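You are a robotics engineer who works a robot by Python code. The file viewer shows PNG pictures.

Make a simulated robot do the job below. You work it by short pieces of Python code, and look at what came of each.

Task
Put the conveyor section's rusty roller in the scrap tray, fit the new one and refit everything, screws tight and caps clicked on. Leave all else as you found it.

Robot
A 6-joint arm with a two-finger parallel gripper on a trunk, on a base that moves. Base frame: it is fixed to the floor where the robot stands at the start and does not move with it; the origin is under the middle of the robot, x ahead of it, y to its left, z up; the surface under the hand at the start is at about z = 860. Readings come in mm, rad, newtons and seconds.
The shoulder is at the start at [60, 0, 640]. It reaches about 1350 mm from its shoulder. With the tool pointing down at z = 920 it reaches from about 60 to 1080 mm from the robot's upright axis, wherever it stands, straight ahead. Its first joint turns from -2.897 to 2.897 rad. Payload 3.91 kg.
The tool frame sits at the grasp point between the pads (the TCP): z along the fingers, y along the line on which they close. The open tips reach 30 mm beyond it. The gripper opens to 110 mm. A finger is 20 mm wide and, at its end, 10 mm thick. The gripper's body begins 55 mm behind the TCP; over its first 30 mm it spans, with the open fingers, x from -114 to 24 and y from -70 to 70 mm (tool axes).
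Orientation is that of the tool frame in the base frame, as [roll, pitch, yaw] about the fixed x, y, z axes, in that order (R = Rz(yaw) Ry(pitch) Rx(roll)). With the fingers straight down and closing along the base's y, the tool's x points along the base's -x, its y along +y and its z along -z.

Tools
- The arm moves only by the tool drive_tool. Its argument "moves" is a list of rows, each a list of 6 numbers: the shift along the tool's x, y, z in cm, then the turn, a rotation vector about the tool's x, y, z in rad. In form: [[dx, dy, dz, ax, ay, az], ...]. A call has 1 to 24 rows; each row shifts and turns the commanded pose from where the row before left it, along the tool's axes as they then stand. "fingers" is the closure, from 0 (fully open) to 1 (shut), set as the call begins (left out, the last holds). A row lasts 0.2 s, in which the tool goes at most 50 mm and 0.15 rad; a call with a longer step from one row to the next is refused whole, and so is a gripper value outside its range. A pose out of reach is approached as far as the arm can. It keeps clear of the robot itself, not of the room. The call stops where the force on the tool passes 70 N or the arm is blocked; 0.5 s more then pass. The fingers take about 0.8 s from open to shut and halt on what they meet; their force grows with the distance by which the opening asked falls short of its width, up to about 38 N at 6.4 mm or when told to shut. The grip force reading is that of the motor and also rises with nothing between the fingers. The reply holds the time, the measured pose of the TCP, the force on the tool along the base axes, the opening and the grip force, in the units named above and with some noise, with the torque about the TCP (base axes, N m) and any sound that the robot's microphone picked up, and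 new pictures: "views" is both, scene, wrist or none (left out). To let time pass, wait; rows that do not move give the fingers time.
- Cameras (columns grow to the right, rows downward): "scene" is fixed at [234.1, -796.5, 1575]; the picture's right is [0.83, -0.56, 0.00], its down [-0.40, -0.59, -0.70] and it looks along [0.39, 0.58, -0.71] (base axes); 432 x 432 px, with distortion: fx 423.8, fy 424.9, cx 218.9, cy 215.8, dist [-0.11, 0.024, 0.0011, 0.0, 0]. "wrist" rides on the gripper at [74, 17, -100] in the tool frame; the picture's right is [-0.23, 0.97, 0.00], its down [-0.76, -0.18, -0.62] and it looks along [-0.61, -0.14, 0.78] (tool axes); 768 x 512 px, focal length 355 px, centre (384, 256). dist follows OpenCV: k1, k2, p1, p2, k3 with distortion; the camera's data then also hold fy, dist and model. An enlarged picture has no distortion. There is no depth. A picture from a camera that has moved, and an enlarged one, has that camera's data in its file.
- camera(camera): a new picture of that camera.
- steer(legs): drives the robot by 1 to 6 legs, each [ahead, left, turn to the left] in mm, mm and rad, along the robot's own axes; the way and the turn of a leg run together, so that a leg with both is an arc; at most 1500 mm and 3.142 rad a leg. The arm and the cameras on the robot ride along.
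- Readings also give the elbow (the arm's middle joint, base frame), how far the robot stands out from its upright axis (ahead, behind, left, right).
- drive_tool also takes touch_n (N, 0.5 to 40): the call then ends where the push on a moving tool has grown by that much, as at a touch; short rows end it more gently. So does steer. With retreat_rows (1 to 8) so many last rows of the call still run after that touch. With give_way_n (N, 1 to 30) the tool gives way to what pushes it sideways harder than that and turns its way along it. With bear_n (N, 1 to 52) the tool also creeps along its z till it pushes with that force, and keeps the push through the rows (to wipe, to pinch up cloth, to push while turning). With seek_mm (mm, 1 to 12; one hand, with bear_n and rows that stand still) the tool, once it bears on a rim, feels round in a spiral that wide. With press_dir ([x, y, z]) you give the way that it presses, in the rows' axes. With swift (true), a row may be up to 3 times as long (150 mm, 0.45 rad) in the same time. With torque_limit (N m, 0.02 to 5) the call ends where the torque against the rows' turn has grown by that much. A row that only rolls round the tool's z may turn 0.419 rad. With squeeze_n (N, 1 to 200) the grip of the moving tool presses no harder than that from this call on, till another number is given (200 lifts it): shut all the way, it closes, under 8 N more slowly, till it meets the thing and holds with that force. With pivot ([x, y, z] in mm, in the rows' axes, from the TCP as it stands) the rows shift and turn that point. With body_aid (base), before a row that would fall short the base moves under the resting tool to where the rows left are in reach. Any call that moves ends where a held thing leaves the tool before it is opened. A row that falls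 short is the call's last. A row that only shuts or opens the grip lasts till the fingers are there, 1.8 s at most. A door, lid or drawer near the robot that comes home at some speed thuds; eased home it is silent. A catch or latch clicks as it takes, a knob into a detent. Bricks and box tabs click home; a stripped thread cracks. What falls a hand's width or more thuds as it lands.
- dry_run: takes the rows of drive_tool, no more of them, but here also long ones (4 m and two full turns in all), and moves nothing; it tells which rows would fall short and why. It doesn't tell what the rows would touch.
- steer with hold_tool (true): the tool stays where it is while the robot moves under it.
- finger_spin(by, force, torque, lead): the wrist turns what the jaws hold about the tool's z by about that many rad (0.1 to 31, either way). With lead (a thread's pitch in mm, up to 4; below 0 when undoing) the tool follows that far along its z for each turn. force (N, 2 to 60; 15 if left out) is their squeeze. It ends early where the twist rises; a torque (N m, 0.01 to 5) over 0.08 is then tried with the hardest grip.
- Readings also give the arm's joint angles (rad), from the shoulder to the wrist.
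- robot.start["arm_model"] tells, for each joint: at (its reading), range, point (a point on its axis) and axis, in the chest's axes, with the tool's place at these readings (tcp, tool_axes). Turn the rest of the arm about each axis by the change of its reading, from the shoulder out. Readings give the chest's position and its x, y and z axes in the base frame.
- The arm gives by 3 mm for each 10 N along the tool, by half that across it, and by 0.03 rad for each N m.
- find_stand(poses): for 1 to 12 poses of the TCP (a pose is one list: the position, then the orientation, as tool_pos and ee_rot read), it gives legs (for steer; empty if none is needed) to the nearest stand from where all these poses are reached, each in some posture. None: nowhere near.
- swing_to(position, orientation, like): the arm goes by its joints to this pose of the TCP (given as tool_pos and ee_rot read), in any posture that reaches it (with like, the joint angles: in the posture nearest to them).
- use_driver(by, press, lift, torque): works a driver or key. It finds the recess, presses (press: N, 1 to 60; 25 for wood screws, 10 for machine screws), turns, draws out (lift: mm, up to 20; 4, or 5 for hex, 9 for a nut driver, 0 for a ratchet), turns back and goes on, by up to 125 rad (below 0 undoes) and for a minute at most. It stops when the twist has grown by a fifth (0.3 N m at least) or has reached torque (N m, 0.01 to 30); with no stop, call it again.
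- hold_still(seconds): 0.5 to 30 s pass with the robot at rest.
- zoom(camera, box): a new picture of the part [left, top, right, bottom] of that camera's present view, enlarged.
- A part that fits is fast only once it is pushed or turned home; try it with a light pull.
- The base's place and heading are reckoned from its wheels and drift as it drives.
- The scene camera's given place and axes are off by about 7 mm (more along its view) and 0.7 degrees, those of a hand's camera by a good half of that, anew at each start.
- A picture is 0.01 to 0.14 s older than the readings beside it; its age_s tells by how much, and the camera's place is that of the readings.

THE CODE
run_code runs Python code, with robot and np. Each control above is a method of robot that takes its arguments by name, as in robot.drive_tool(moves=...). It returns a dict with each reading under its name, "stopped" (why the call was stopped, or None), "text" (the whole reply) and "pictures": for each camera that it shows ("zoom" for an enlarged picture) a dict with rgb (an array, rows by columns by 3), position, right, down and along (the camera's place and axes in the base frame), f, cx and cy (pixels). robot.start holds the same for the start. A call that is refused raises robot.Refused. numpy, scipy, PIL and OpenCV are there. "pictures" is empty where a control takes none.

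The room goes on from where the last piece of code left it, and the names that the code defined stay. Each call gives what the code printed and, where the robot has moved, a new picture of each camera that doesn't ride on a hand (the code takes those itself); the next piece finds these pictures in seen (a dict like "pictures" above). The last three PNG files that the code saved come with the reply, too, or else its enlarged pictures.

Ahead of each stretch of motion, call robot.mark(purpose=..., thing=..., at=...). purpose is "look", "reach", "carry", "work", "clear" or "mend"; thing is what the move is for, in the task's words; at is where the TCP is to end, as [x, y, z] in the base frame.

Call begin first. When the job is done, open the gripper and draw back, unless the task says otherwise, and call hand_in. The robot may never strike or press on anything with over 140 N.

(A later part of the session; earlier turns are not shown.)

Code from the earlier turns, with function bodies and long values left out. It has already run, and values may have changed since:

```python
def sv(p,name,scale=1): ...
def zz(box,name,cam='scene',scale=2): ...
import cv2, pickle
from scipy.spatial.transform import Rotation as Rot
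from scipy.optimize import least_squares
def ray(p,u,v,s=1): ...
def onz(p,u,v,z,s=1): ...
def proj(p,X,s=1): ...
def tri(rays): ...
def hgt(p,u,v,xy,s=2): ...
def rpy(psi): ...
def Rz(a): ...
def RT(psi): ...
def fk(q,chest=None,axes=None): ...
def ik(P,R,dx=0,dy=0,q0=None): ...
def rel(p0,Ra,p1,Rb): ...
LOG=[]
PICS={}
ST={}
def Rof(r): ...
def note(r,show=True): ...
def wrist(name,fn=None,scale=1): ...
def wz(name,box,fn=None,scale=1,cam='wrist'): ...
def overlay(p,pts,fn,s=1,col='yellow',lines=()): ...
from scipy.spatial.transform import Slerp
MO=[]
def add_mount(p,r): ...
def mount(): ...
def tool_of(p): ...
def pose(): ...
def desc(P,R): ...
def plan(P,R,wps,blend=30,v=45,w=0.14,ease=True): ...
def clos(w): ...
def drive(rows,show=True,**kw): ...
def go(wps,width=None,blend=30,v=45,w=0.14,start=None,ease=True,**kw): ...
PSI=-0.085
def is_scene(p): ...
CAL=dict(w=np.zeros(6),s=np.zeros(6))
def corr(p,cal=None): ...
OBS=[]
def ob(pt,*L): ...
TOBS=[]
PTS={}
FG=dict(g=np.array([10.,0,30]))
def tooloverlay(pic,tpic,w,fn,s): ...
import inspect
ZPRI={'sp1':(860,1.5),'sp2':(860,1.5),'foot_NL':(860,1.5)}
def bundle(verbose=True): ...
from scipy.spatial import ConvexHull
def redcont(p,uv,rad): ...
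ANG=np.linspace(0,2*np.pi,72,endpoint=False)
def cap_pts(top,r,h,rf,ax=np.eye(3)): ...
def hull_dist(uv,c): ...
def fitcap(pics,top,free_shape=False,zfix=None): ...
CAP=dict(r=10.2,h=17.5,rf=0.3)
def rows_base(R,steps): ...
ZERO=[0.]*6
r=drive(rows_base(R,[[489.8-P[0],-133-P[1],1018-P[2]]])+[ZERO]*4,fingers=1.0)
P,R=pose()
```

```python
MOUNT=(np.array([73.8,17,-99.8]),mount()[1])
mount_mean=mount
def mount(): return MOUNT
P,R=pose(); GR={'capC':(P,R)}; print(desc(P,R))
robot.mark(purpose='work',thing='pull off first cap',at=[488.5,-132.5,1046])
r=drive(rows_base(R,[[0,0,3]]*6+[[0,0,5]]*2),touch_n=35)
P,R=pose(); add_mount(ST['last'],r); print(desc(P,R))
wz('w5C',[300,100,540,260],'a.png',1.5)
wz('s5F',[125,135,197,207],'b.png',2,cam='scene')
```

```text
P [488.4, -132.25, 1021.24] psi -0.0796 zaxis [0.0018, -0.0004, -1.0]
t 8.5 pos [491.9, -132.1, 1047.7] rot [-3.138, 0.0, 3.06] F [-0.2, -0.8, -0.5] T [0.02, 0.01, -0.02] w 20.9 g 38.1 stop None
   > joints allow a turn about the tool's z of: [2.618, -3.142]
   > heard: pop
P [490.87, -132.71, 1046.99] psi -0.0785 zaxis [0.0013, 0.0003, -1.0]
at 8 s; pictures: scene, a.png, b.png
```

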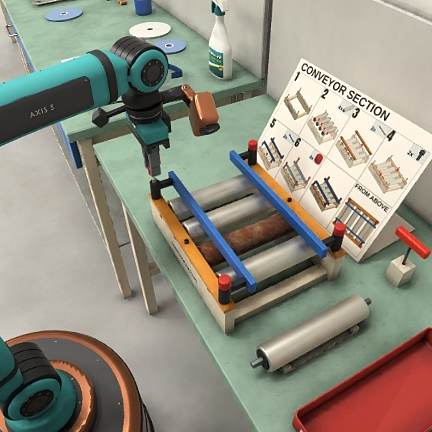

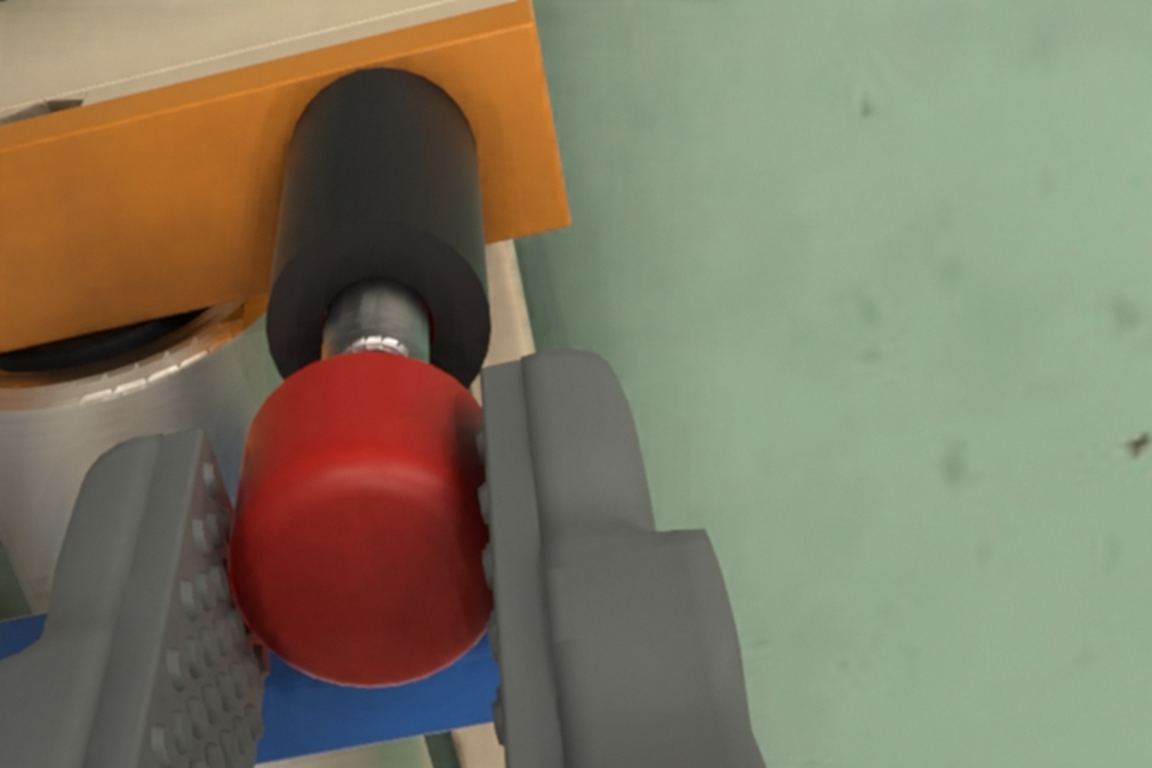

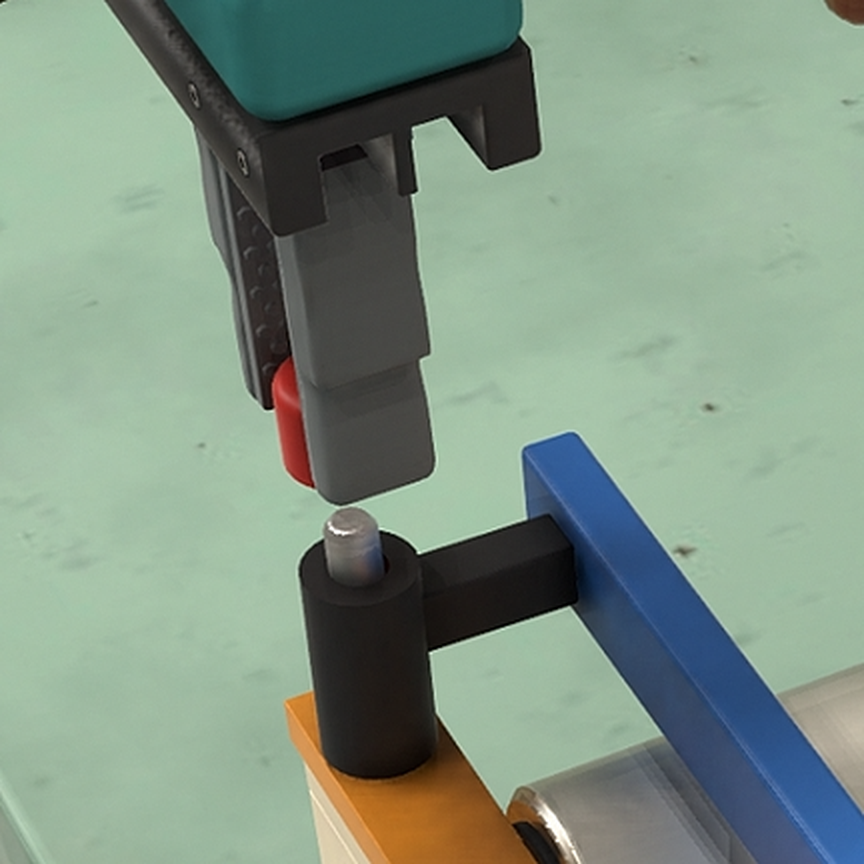

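```python
PSI=-0.078
O=np.array([489.8,-133.0,0]); U=Rz(PSI)[:,0]; V=Rz(PSI)[:,1]
def uv(X): X=np.array(X,float); return np.array([(X-O)@U,(X-O)@V,X[2]])
def xy(u,v,z): return O+U*u+V*v+np.array([0,0,z])
cW=corr(PICS['ZW'])
print('table', [uv(onz(cW,*q,860,2)) for q in [(200,297),(530,202),(520,860),(864,480),(548,215)]])
c=corr(PICS['w1']); print('card corner',uv(onz(c,641,391,860,1.5)),'table edge',uv(onz(c,1010,365,860,1.5)),uv(onz(c,1150,38,860,1.5)))
c=corr(PICS['w2']); print('near edge',uv(onz(c,520,0,860,1.5)),uv(onz(c,0,160,860,1.5)))
CAPS={'C':np.array([489.8,-133,1002.8])}
for n,q in dict(A=(357,283),B=(538,197),D=(334,137)).items():
    t=onz(corr(PICS['Z'+n]),*q,1002.5,2); x=fitcap(['Z'+n],t,zfix=1002.5); CAPS[n]=x; print(n,uv(x))
x=fitcap(['ZC'],CAPS['C'],zfix=1002.5); print(uv(x))
cA,cB,cC,cD=[corr(PICS['Z'+k]) for k in 'ABCD']
print('bar ends',uv(onz(cA,352,668,942.5,2)),uv(onz(cA,491,603,942.5,2)),uv(onz(cC,164,520,942.5,2)),uv(onz(cB,492,553,942.5,2)),uv(onz(cB,602,499,942.5,2)))
for z in (982,984,986):
  print(z,'rail near',uv(onz(cA,668,355,z,2)),uv(onz(cA,734,327,z,2)),uv(onz(cC,402,268,z,2)),uv(onz(cC,455,251,z,2)))
  print(z,'rail far',uv(onz(cB,337,482,z,2)),uv(onz(cB,392,455,z,2)),uv(onz(cD,81,236,z,2)),uv(onz(cD,126,220,z,2)))
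t=onz(cA,668,355,984,2); print(uv(hgt(cA,664,456,t)))
t=onz(cB,337,482,984,2); print(uv(hgt(cB,318,579,t)))
```

```text
table [array([-44.59, 391.31, 860.  ]), array([555.11, 380.26, 860.  ]), array([ -51.43, -519.2 ,  860.  ]), array([ 532.31, -368.17,  860.  ]), array([557.12, 326.84, 860.  ])]
card corner [305.24  95.83 860.  ] table edge [321.88 394.58 860.  ] [ 94.86 393.38 860.  ]
near edge [-51.06 -23.36 860.  ] [ -51.08 -318.22  860.  ]
['ZA'] [ 464.7  -442.07 1002.5 ] med res 0.271
A [  -0.94 -310.08 1002.5 ]
['ZB'] [ 713.1  -462.48 1002.5 ] med res 0.181
B [ 248.29 -311.08 1002.5 ]
['ZD'] [ 738.55 -153.49 1002.5 ] med res 0.083
D [ 249.59   -1.04 1002.5 ]
['ZC'] [ 489.95 -132.27 1002.5 ] med res 0.136
[   0.09    0.74 1002.5 ]
bar ends [ -12.69 -329.92  942.5 ] [  10.51 -330.3   942.5 ] [-11.51  20.44 942.5 ] [ 236.21 -331.05  942.5 ] [ 259.68 -330.97  942.5 ]
982 rail near [  40.07 -328.86  982.  ] [  50.95 -329.35  982.  ] [ 41.67  20.38 982.  ] [ 52.37  20.07 982.  ]
982 rail far [ 196.82 -329.87  982.  ] [ 207.86 -329.72  982.  ] [198.15  19.01 982.  ] [209.66  19.19 982.  ]
984 rail near [  39.23 -330.05  984.  ] [  50.07 -330.54  984.  ] [ 40.83  18.02 984.  ] [ 51.49  17.7  984.  ]
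984 rail far [ 195.45 -331.06  984.  ] [ 206.46 -330.91  984.  ] [196.77  16.64 984.  ] [208.25  16.82 984.  ]
986 rail near [  38.39 -331.24  986.  ] [  49.2  -331.73  986.  ] [ 39.98  15.65 986.  ] [ 50.61  15.34 986.  ]
986 rail far [ 194.09 -332.24  986.  ] [ 205.06 -332.09  986.  ] [195.4   14.28 986.  ] [206.84  14.46 986.  ]
[  39.58 -330.3   959.18]
[ 195.97 -331.65  960.56]
at 8 s; pictures: none, as the robot has not moved
```

```python
PARK={'C':(-12,110),'D':(-12,165),'B':(-12,260),'A':(-12,315)}
robot.mark(purpose='carry',thing='first cap to the table',at=xy(*PARK['C'],896).tolist())
r=go([(xy(*PARK['C'],1047),RT(PSI)),(xy(*PARK['C'],904),RT(PSI))],blend=45)
P,R=pose(); print(uv(P))
r=drive(rows_base(R,[[0,0,-1.5]]*10),touch_n=3)
P,R=pose(); add_mount(ST['last'],r); print(desc(P,R),uv(P))
wz('w6',[280,120,520,280],'a.png',1.5)
```

```text
t 10.3 pos [485.8, -19.0, 906.6] rot [-3.138, 0.0, 3.06] F [0.6, 0.0, 0.6] T [-0.03, 0.01, 0.01] w 20.9 g 37.5 stop None
   > joints allow a turn about the tool's z of: [2.443, -3.491]
  rows 7 P [487.44, -19.26, 906.73] psi -0.0797 zaxis [-0.0007, 0.0006, -1.0]
[-11.21 113.21 906.73]
t 12.4 pos [486.3, -22.5, 894.0] rot [-3.138, 0.0, 3.06] F [0.9, 0.0, 0.6] T [0.01, 0.0, -0.02] w 20.9 g 37.8 stop stopped in row 8: the force on the tool changed by as much as was asked; the commanded pose now lies on the row's line, as far along as the tool got
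   > joints allow a turn about the tool's z of: [2.443, -3.491]
   > stopped in row 8: the force on the tool changed by as much as was asked; the commanded pose now lies on the row's line, as far along as the tool got
P [487.17, -22.12, 894.6] psi -0.0795 zaxis [-0.0014, -0.0001, -1.0] [-11.26 110.34 894.6 ]
at 12 s; pictures: scene, a.png
```

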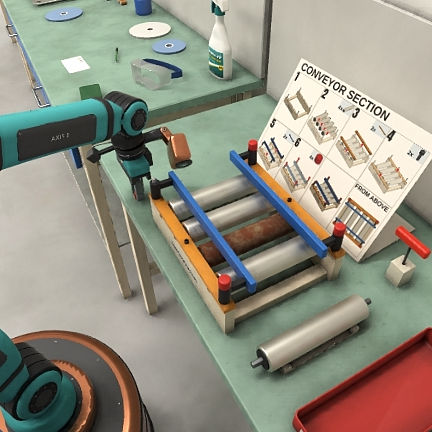

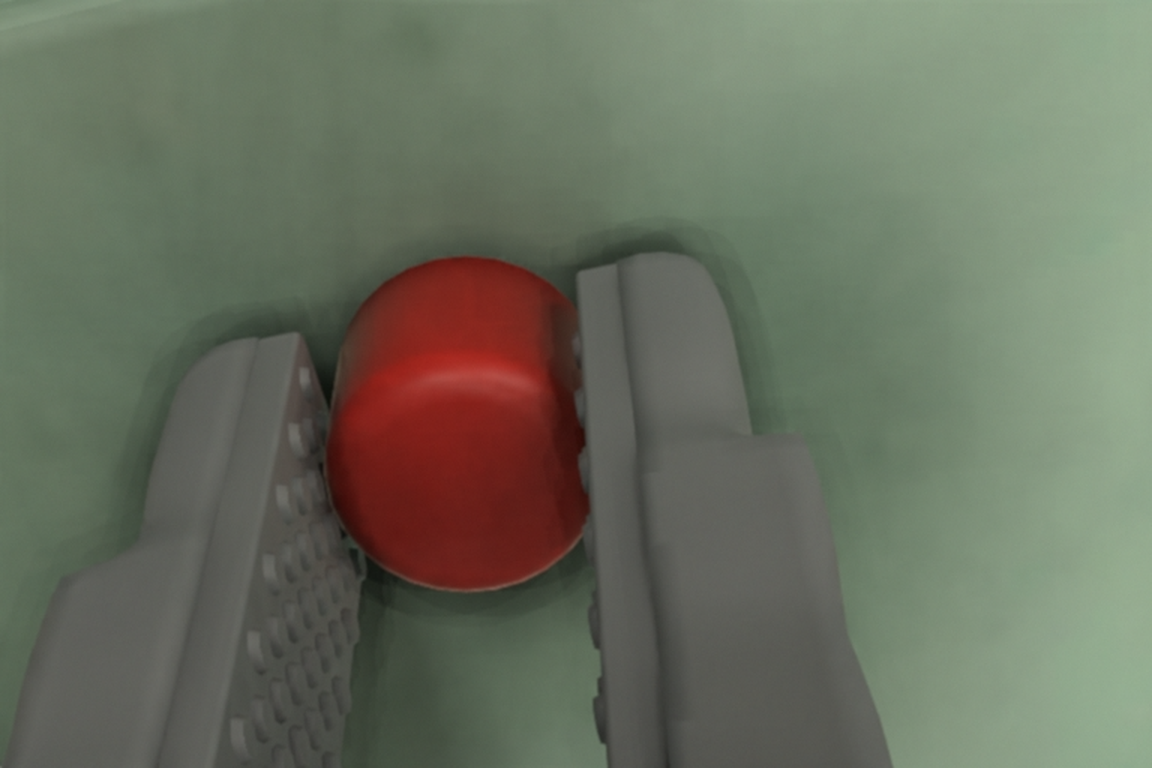

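```python
REL={'capC':pose()}
def go(wps,width=None,blend=30,v=45,w=0.14,start=None,ease=True,pre=0,post=1,**kw):
    P,R=pose() if start is None else start
    rows=[ZERO]*pre+plan(P,R,wps,blend,v,w,ease)+[ZERO]*post
    if width is not None: kw['fingers']=clos(width)
    r=drive(rows,**kw)
    P,R=pose(); add_mount(ST['last'],r)
    print('  rows',len(rows),desc(P,R),'uv',uv(P))
    return r
def note(r,show=True):
    ST['r']=r; LOG.append({k:v for k,v in r.items() if k!='pictures'})
    if show:
        print('t',r.get('clock'),'pos',r['tool_pos'],'rot',r['ee_rot'],'F',r['ft_force'],'T',r['torque'],'w',r['gripper_width'],'g',r['grip_force'],'STOP' if r['stopped'] else '')
    known=('clock','tool_pos','ee_rot','ft_force','torque:','gripper_width','grip_force','joint angles','elbow','robot x','stands out','chest','joints allow')
    for l in r['text'].split('\n'):
        if not l.startswith(known): print('   >',l)
    return r
def up(P,z): return np.array([P[0],P[1],z],float)
P,R=pose()
robot.mark(purpose='clear',thing='first cap',at=up(P,1000).tolist())
go([(up(P,915),None)],width=46,pre=1,post=0,v=25) if False else None
robot.mark(purpose='reach',thing='far left cap',at=up(CAPS['D'],1020).tolist())
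r=go([(up(P,1065),None),(up(CAPS['D'],1065),RT(PSI)),(up(CAPS['D'],1026),None,20)],width=46,pre=1,blend=40)
wz('wD1',[300,130,492,258],'a.png',1.5)
wrist('wD1f','b.png',1.5)
x=fitcap(['wD1'],CAPS['D'],zfix=1002.8); print(uv(x))
x=fitcap(['wD1','w1D','ZD'],CAPS['D']); print(uv(x))
```

```text
t 15.9 pos [736.7, -153.9, 1026.1] rot [-3.141, -0.002, 3.061] F [0.0, 0.0, 0.2] T [0.01, -0.05, 0.0] w 46.1 g 0.0 
  rows 15 P [737.49, -154.35, 1026.27] psi -0.0806 zaxis [-0.001, -0.0016, -1.0] uv [ 248.6    -1.99 1026.27]
['wD1'] [ 739.23 -153.3  1002.8 ] med res 0.227
[ 250.25   -0.81 1002.8 ]
['wD1', 'w1D', 'ZD'] [ 739.45 -152.5  1001.7 ] med res 0.262
[ 250.41    0.01 1001.7 ]
at 16 s; pictures: scene, a.png, b.png
```

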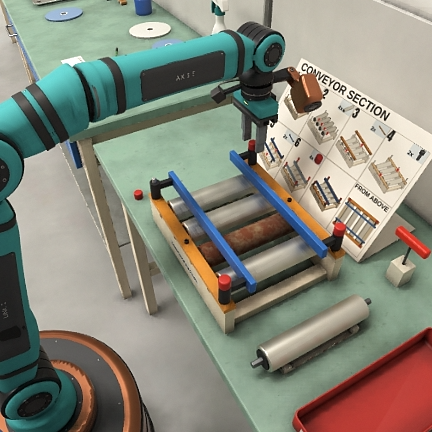

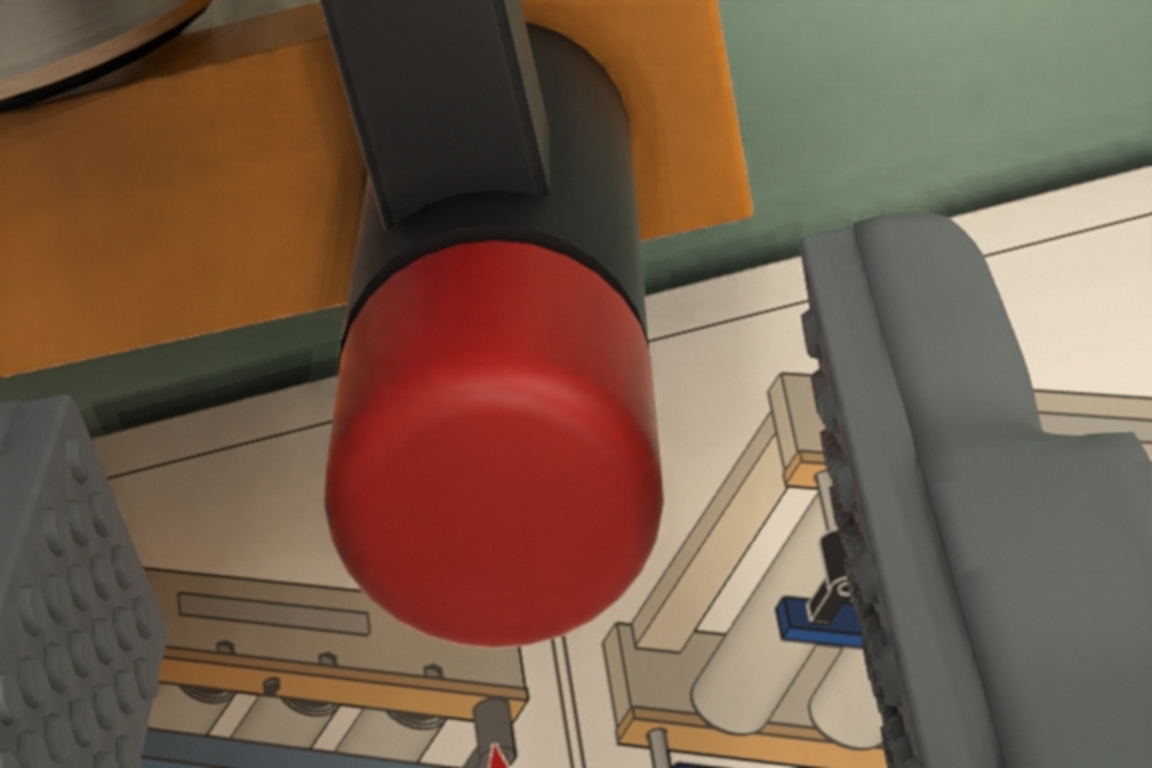

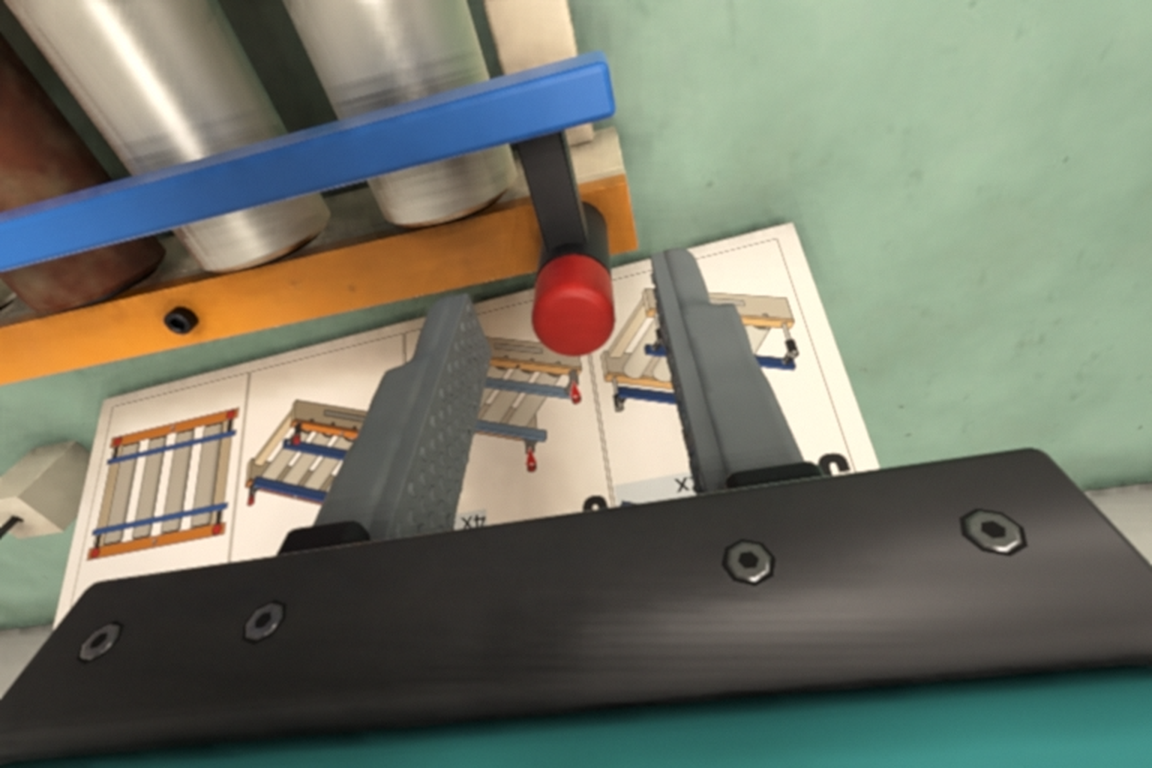

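```python
def shut(**kw):
    r=drive([ZERO]*1,fingers=1.0,**kw); P,R=pose(); add_mount(ST['last'],r); print('  shut',desc(P,R),'uv',uv(P)); return r
def pull_cap(n,top):
    go([(up(top,1020),RT(PSI))],v=12,post=0)
    r=shut(); GR['cap'+n]=pose()
    assert 19<r['gripper_width']<22.5
    wz('g'+n,[300,130,492,258])
    P,R=pose()
    robot.mark(purpose='work',thing='pull off cap',at=up(P,1046).tolist())
    r=drive(rows_base(R,[[0,0,4]]*4+[[0,0,5]]*2),touch_n=35)
    assert not r['stopped'] and r['gripper_width']>19
    wz('p'+n,[300,100,540,260]); 
def park_cap(n):
    P,R=pose(); zt=894.6-(1021.2-GR['cap'+n][0][2])
    T=xy(*PARK[n],zt)
    robot.mark(purpose='carry',thing='cap to the table',at=T.tolist())
    go([(up(P,1062),None),(up(T,1050),RT(PSI)),(up(T,zt+6),None,38)],blend=45,post=0)
    P,R=pose()
    r=drive(rows_base(R,[[0,0,-1.5]]*9),touch_n=3)
    REL['cap'+n]=pose(); print(desc(*REL['cap'+n]),uv(REL['cap'+n][0]))
    assert r['stopped']
CAPS['D']=np.array([739.3,-153,1002.3])
pull_cap('D',CAPS['D'])
sv(PICS['pD'],'a.png',1.5)
park_cap('D')
wz('rD',[200,100,560,340],'b.png',1.5)
```

```text
t 16.8 pos [740.4, -151.4, 1019.0] rot [-3.141, -0.002, 3.061] F [0.4, -0.1, -0.4] T [0.0, 0.0, 0.02] w 46.1 g 0.0 
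  rows 1 P [740.56, -152.17, 1019.4] psi -0.0796 zaxis [-0.0016, -0.0005, -1.0] uv [ 251.49    0.43 1019.4 ]
t 17.6 pos [740.4, -151.5, 1018.7] rot [-3.139, -0.002, 3.061] F [1.3, -0.5, -0.2] T [0.01, -0.03, 0.0] w 20.9 g 38.6 
   > mean force: [0.34, 0.04, 0.32]
  shut P [740.52, -152.29, 1019.17] psi -0.0797 zaxis [-0.002, -0.0006, -1.0] uv [ 251.46    0.31 1019.17]
t 19.4 pos [740.2, -152.4, 1048.3] rot [-3.139, -0.002, 3.061] F [0.4, 1.0, -0.6] T [-0.04, -0.01, -0.02] w 20.9 g 37.6 
   > heard: pop
t 22.6 pos [490.4, 32.4, 893.5] rot [-3.139, -0.002, 3.061] F [-0.1, 0.4, -0.6] T [0.0, 0.02, 0.03] w 20.9 g 38.1 
  rows 13 P [490.86, 32.46, 894.61] psi -0.0790 zaxis [-0.0017, -0.0017, -1.0] uv [-11.84 165.04 894.61]
t 23.8 pos [492.1, 31.8, 891.8] rot [-3.139, -0.002, 3.061] F [-0.2, -1.2, 1.0] T [-0.04, -0.03, 0.0] w 20.9 g 38.2 STOP
   > stopped in row 4: the force on the tool changed by as much as was asked; the commanded pose now lies on the row's line, as far along as the tool got
P [493.52, 30.99, 893.03] psi -0.0794 zaxis [-0.002, -0.0032, -1.0] [ -9.07 163.78 893.03]
at 24 s; pictures: scene, a.png, b.png
```

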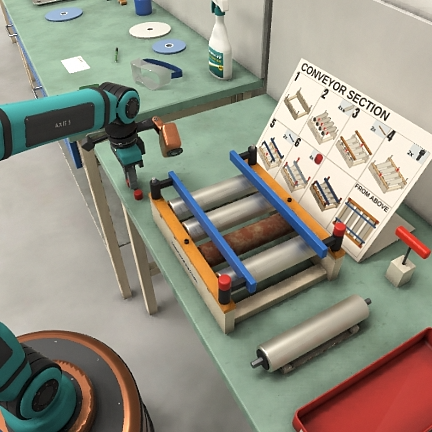

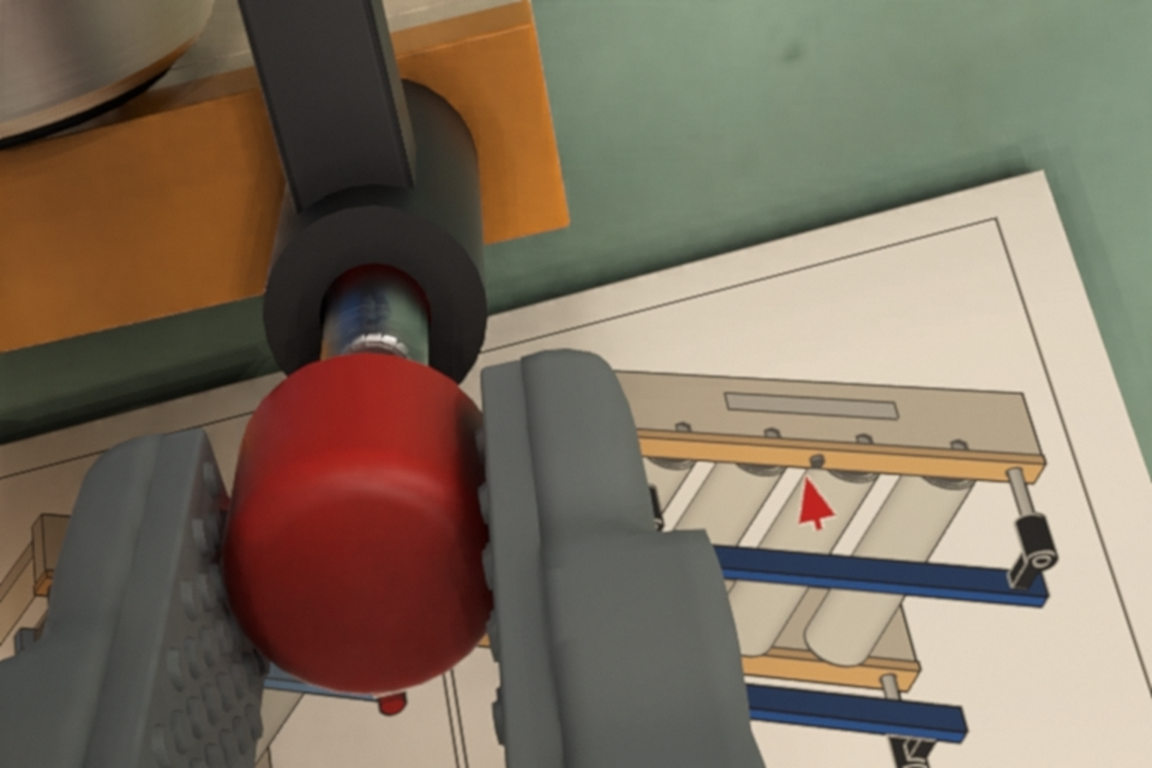

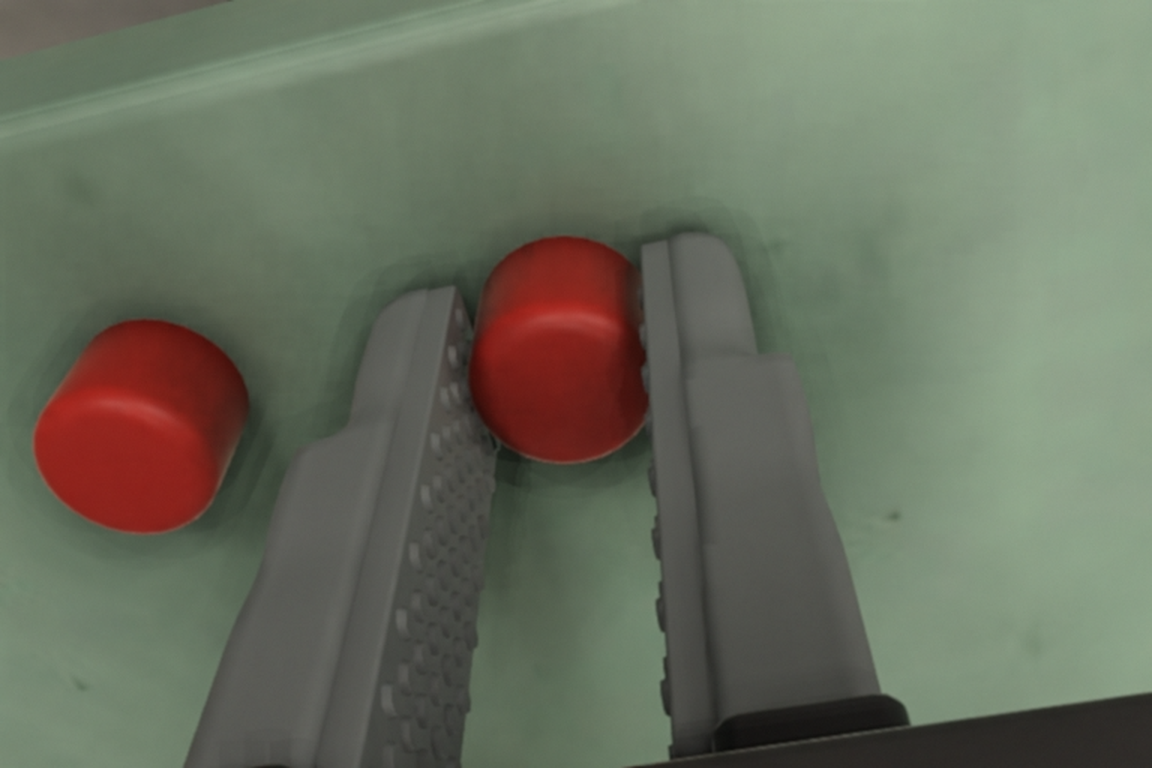

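```python
src=inspect.getsource(plan) if False else None
def plan(P,R,wps,blend=30,v=45,w=0.14,ease=True):
    pts=[np.array(P,float)]+[np.array(x[0],float) for x in wps]
    Rs=[R]
    for x in wps: Rs.append(x[1] if len(x)>1 and x[1] is not None else Rs[-1])
    vs=[x[2] if len(x)>2 else v for x in wps]
    n=len(wps); L=[np.linalg.norm(pts[i+1]-pts[i]) for i in range(n)]
    sl=Slerp(np.arange(n+1),Rot.from_matrix(Rs))
    b=[0]+[min(blend,L[i-1]*(.5 if i>1 else .7),L[i]*(.5 if i<n-1 else .7)) for i in range(1,n)]+[0]
    D=[];S=[];V_=[]
    for i in range(n):
        l=max(L[i],1e-9); s0=b[i]/l; s1=1-b[i+1]/l
        for s in np.linspace(s0,s1,60):
            D.append(pts[i]+(pts[i+1]-pts[i])*s);S.append(i+s);V_.append(vs[i])
        if i<n-1 and b[i+1]>0:
            a=pts[i]+(pts[i+1]-pts[i])*s1; s2=b[i+1]/L[i+1]; c=pts[i+1]+(pts[i+2]-pts[i+1])*s2
            for t in np.linspace(0,1,30)[1:-1]:
                D.append((1-t)**2*a+2*t*(1-t)*pts[i+1]+t*t*c);S.append((i+s1)*(1-t)+(i+1+s2)*t);V_.append(vs[i]*(1-t)+vs[i+1]*t)
    D=np.array(D);S=np.clip(np.array(S),0,n);V_=np.array(V_);RR=sl(S)
    dl=np.linalg.norm(np.diff(D,axis=0),axis=1); da=(RR[:-1].inv()*RR[1:]).magnitude()
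    T=np.r_[0,np.cumsum(np.maximum(dl/V_[1:],da/w)+1e-9)]
    tot=T[-1]
    if ease and tot>0.9:
        m=1
        while True:
            prof=np.array([.4,.75]+[1]*(m-1)+[.75,.45,.15]) if tot>2.4 else np.array([1]*m+[.6,.2])
            if prof.sum()>=tot: break
            m+=1
    else: prof=np.ones(int(np.ceil(tot)))
    ts=np.cumsum(prof)/prof.sum()*tot
    out=[]
    for t in ts:
        out.append((np.array([np.interp(t,T,D[:,k]) for k in range(3)]),sl(float(np.clip(np.interp(t,T,S),0,n))).as_matrix()))
    out[-1]=(pts[-1],Rs[-1])
    rows=[];pp,Rp=np.array(P,float),R
    for p,Rr in out:
        rows.append(rel(pp,Rp,p,Rr));pp,Rp=p,Rr
    return rows
def reach_cap(n,name):
    P,R=pose()
    robot.mark(purpose='reach',thing=name,at=up(CAPS[n],1020).tolist())
    r=go([(up(P,1062),None),(up(CAPS[n],1062),RT(PSI)),(up(CAPS[n],1026),None,22)],width=46,pre=1,blend=40,post=0)
    wz('w'+n+'1',[300,130,492,258],'a.png',1.5)
    wrist('w'+n+'1f','b.png',1.5)
    x=fitcap(['w'+n+'1'],CAPS[n],zfix=1002.3); print(uv(x)); 
    x2=fitcap(['w'+n+'1','Z'+n],CAPS[n]); print(uv(x2))
    return x
xB=reach_cap('B','far right cap')
```

```text
t 29.4 pos [710.1, -460.0, 1026.0] rot [-3.141, 0.006, 3.066] F [0.6, 0.4, -1.1] T [-0.02, 0.01, -0.01] w 45.6 g 0.0 
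  rows 21 P [712.36, -460.72, 1026.22] psi -0.0720 zaxis [0.0068, 0.0034, -1.0] uv [ 247.42 -309.38 1026.22]
['wB1'] [ 715.11 -461.55 1002.3 ] med res 0.327
[ 250.22 -310.   1002.3 ]
['wB1', 'ZB'] [ 714.98 -461.45 1000.66] med res 0.407
[ 250.09 -309.9  1000.66]
at 29 s; pictures: scene, a.png, b.png
```

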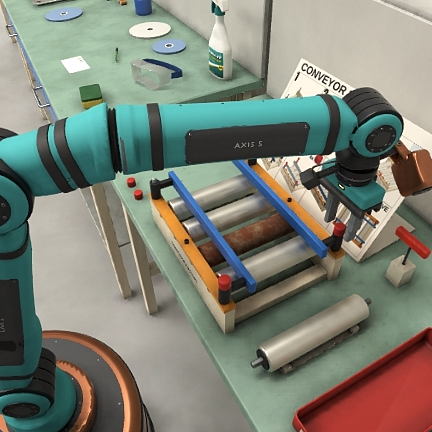

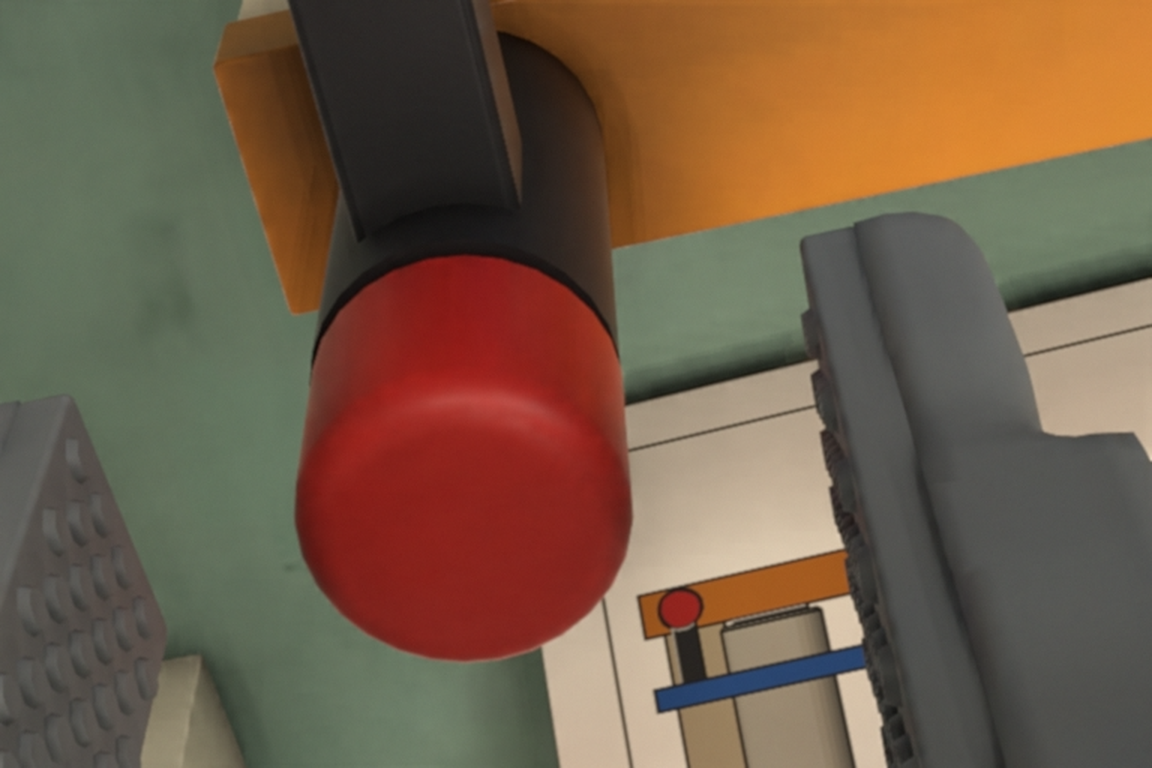

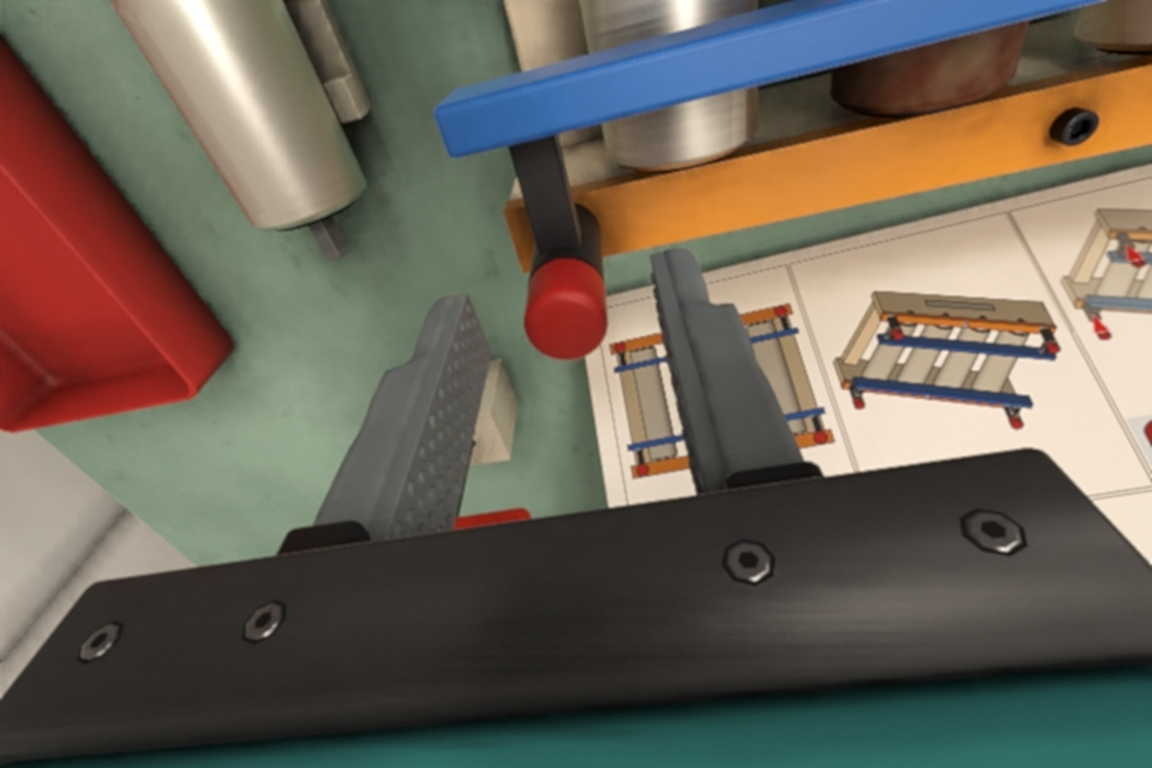

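```python
import re
CMD=list(pose()); ERR=[]
def apply_row(P,R,row): return P+R@np.array(row[:3])*10, R@Rot.from_rotvec(row[3:]).as_matrix()
def drive(rows,show=True,**kw):
    for i in range(0,len(rows),24):
        ch=rows[i:i+24]
        r=robot.drive_tool(moves=ch,**kw)
        note(r,show and (i+24>=len(rows) or bool(r['stopped'])))
        Pm,Rm=pose()
        n=len(ch)
        if r['stopped']:
            m=re.search(r'row (\d+)',r['stopped']); n=int(m.group(1)) if m else n
        for row in ch[:n]: CMD[0],CMD[1]=apply_row(CMD[0],CMD[1],row)
        if r['stopped'] or 'bear_n' in kw:
            d=CMD[1]@np.array(ch[n-1][:3]); 
            if np.linalg.norm(d)<1e-6: d=CMD[1][:,2]
            d=d/np.linalg.norm(d); CMD[0]=CMD[0]+d*(d@(Pm-CMD[0]))
        e=np.r_[Pm-CMD[0],Rot.from_matrix(Rm@CMD[1].T).as_rotvec()*1000]; ERR.append(e)
        if show: print('    meas-cmd',e)
        if r['stopped']: break
    return r
def park_cap(n):
    P,R=pose(); zt=894.6-(1021.2-GR['cap'+n][0][2])
    T=xy(*PARK[n],zt)
    robot.mark(purpose='carry',thing='cap to the table',at=T.tolist())
    go([(up(P,1062),None),(up(T,1050),RT(PSI)),(up(T,zt+7),None,38)],blend=45,post=0)
    P,R=pose()
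    r=drive(rows_base(R,[[0,0,-1.5]]*10),touch_n=3)
    REL['cap'+n]=pose(); print(desc(*REL['cap'+n]),uv(REL['cap'+n][0]))
    assert r['stopped']
CAPS['B']=np.array([715.0,-461.5,1001.5])
pull_cap('B',CAPS['B'])
sv(PICS['pB'],'a.png',1)
park_cap('B')
wz('rB',[200,100,560,340],'b.png',1)
```

```text
t 29.9 pos [713.5, -460.2, 1019.4] rot [3.14, -0.009, 3.063] F [0.2, 0.4, 0.0] T [-0.01, -0.02, 0.03] w 45.6 g 0.2 
    meas-cmd [-0.71  0.46 -0.31  2.21  7.74 -3.7 ]
  rows 1 P [714.29, -461.04, 1019.69] psi -0.0817 zaxis [-0.0077, 0.0022, -1.0] uv [ 249.37 -309.55 1019.69]
t 30.7 pos [713.2, -460.9, 1020.4] rot [-3.139, -0.005, 3.062] F [1.5, -3.3, 1.2] T [-0.13, -0.05, 0.0] w 20.9 g 38.2 
   > mean force: [0.38, -0.97, 0.62]
    meas-cmd [-1.16  0.17  0.1  -1.23  3.15 -4.29]
  shut P [713.84, -461.33, 1020.1] psi -0.0823 zaxis [-0.0032, -0.0012, -1.0] uv [ 248.94 -309.88 1020.1 ]
t 32.4 pos [712.9, -460.2, 1046.8] rot [3.14, -0.006, 3.061] F [-0.1, 0.2, -0.5] T [-0.02, 0.0, -0.01] w 20.9 g 37.9 
   > heard: pop
    meas-cmd [-1.79  0.17  0.83  0.47  9.23 -4.34]
t 37.8 pos [498.3, 126.4, 897.7] rot [3.139, 0.005, 3.062] F [0.9, -0.7, 0.9] T [-0.01, 0.04, 0.01] w 20.9 g 37.6 
    meas-cmd [-0.58 -0.2   1.14  2.22  5.28 -5.72]
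  rows 21 P [498.11, 125.77, 898.55] psi -0.0794 zaxis [0.004, 0.0017, -1.0] uv [-11.88 258.63 898.55]
t 39.4 pos [498.3, 126.3, 893.9] rot [-3.14, 0.008, 3.06] F [0.7, 0.3, 2.2] T [0.01, 0.01, -0.02] w 20.9 g 38.3 STOP
   > stopped in row 5: the force on the tool changed by as much as was asked; the commanded pose now lies on the row's line, as far along as the tool got
    meas-cmd [ 0.13  0.08  0.   -2.08 -0.32 -7.14]
P [498.83, 126.04, 895.15] psi -0.0808 zaxis [0.0095, -0.0026, -1.0] [-11.18 258.96 895.15]
at 39 s; pictures: scene, a.png, b.png
```

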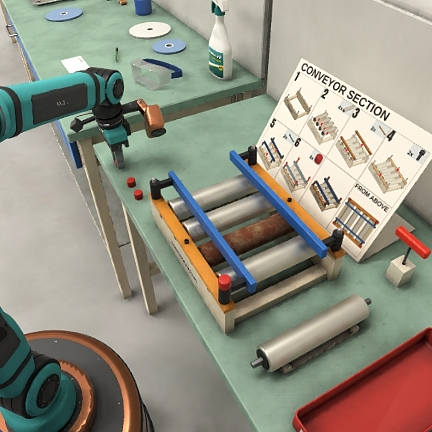

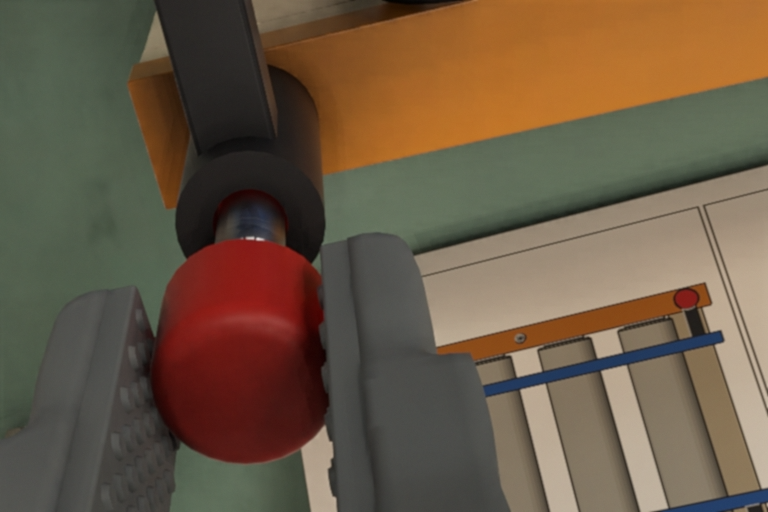

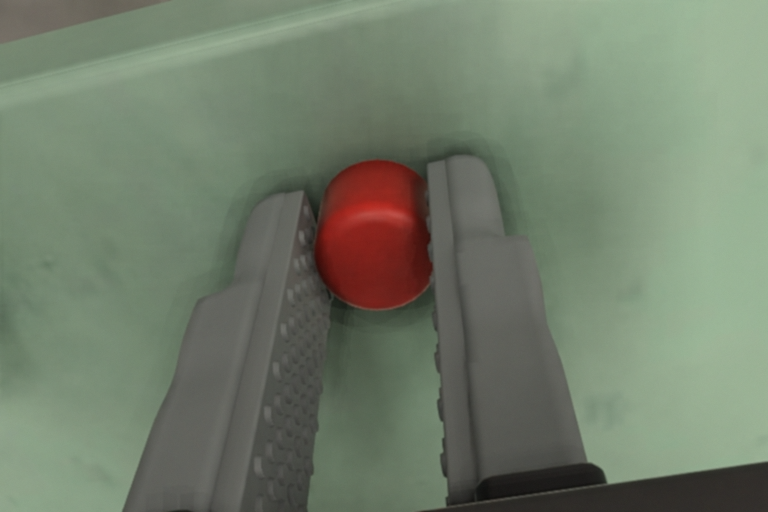

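```python
b=np.mean([np.zeros(6)]+ERR[:4],0); print(b)
CMD[1]=Rot.from_rotvec(b[3:]/1000).as_matrix()@CMD[1]; ERR.clear()
def go(wps,width=None,blend=30,v=45,w=0.14,start='cmd',ease=True,pre=0,post=0,learn=True,**kw):
    P,R=(CMD[0].copy(),CMD[1].copy()) if start=='cmd' else (pose()[0],CMD[1].copy()) if start=='pos' else pose()
    rows=[ZERO]*pre+plan(P,R,wps,blend,v,w,ease)+[ZERO]*post
    if width is not None: kw['fingers']=clos(width)
    r=drive(rows,**kw)
    P,R=pose(); add_mount(ST['last'],r)
    if learn and not r['stopped']:
        e=ERR[-1]; CMD[0]=CMD[0]+0.35*e[:3]; CMD[1]=Rot.from_rotvec(0.12*e[3:]/1000).as_matrix()@CMD[1]
    print('  rows',len(rows),desc(P,R),'uv',uv(P))
    return r
CAPS['A']=xy(0,-310,1002.3)
xA=reach_cap('A','near right cap')
```

```text
[-0.85  0.12  0.35  0.73  5.08 -3.61]
t 45.1 pos [465.6, -438.5, 1024.8] rot [3.14, 0.002, 3.07] F [-0.2, -0.4, 0.1] T [-0.01, -0.05, 0.01] w 46.1 g 0.0 
    meas-cmd [ 0.76  4.18 -1.36  1.12 -2.3   5.58]
  rows 21 P [466.41, -437.88, 1024.64] psi -0.0724 zaxis [0.0023, 0.0011, -1.0] uv [   0.43 -305.78 1024.64]
['wA1'] [ 465.31 -440.37 1002.3 ] med res 0.225
[  -0.47 -308.34 1002.3 ]
['wA1', 'ZA'] [ 465.78 -440.7  1000.53] med res 0.4
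[   0.03 -308.64 1000.53]
at 45 s; pictures: scene, a.png, b.png
```

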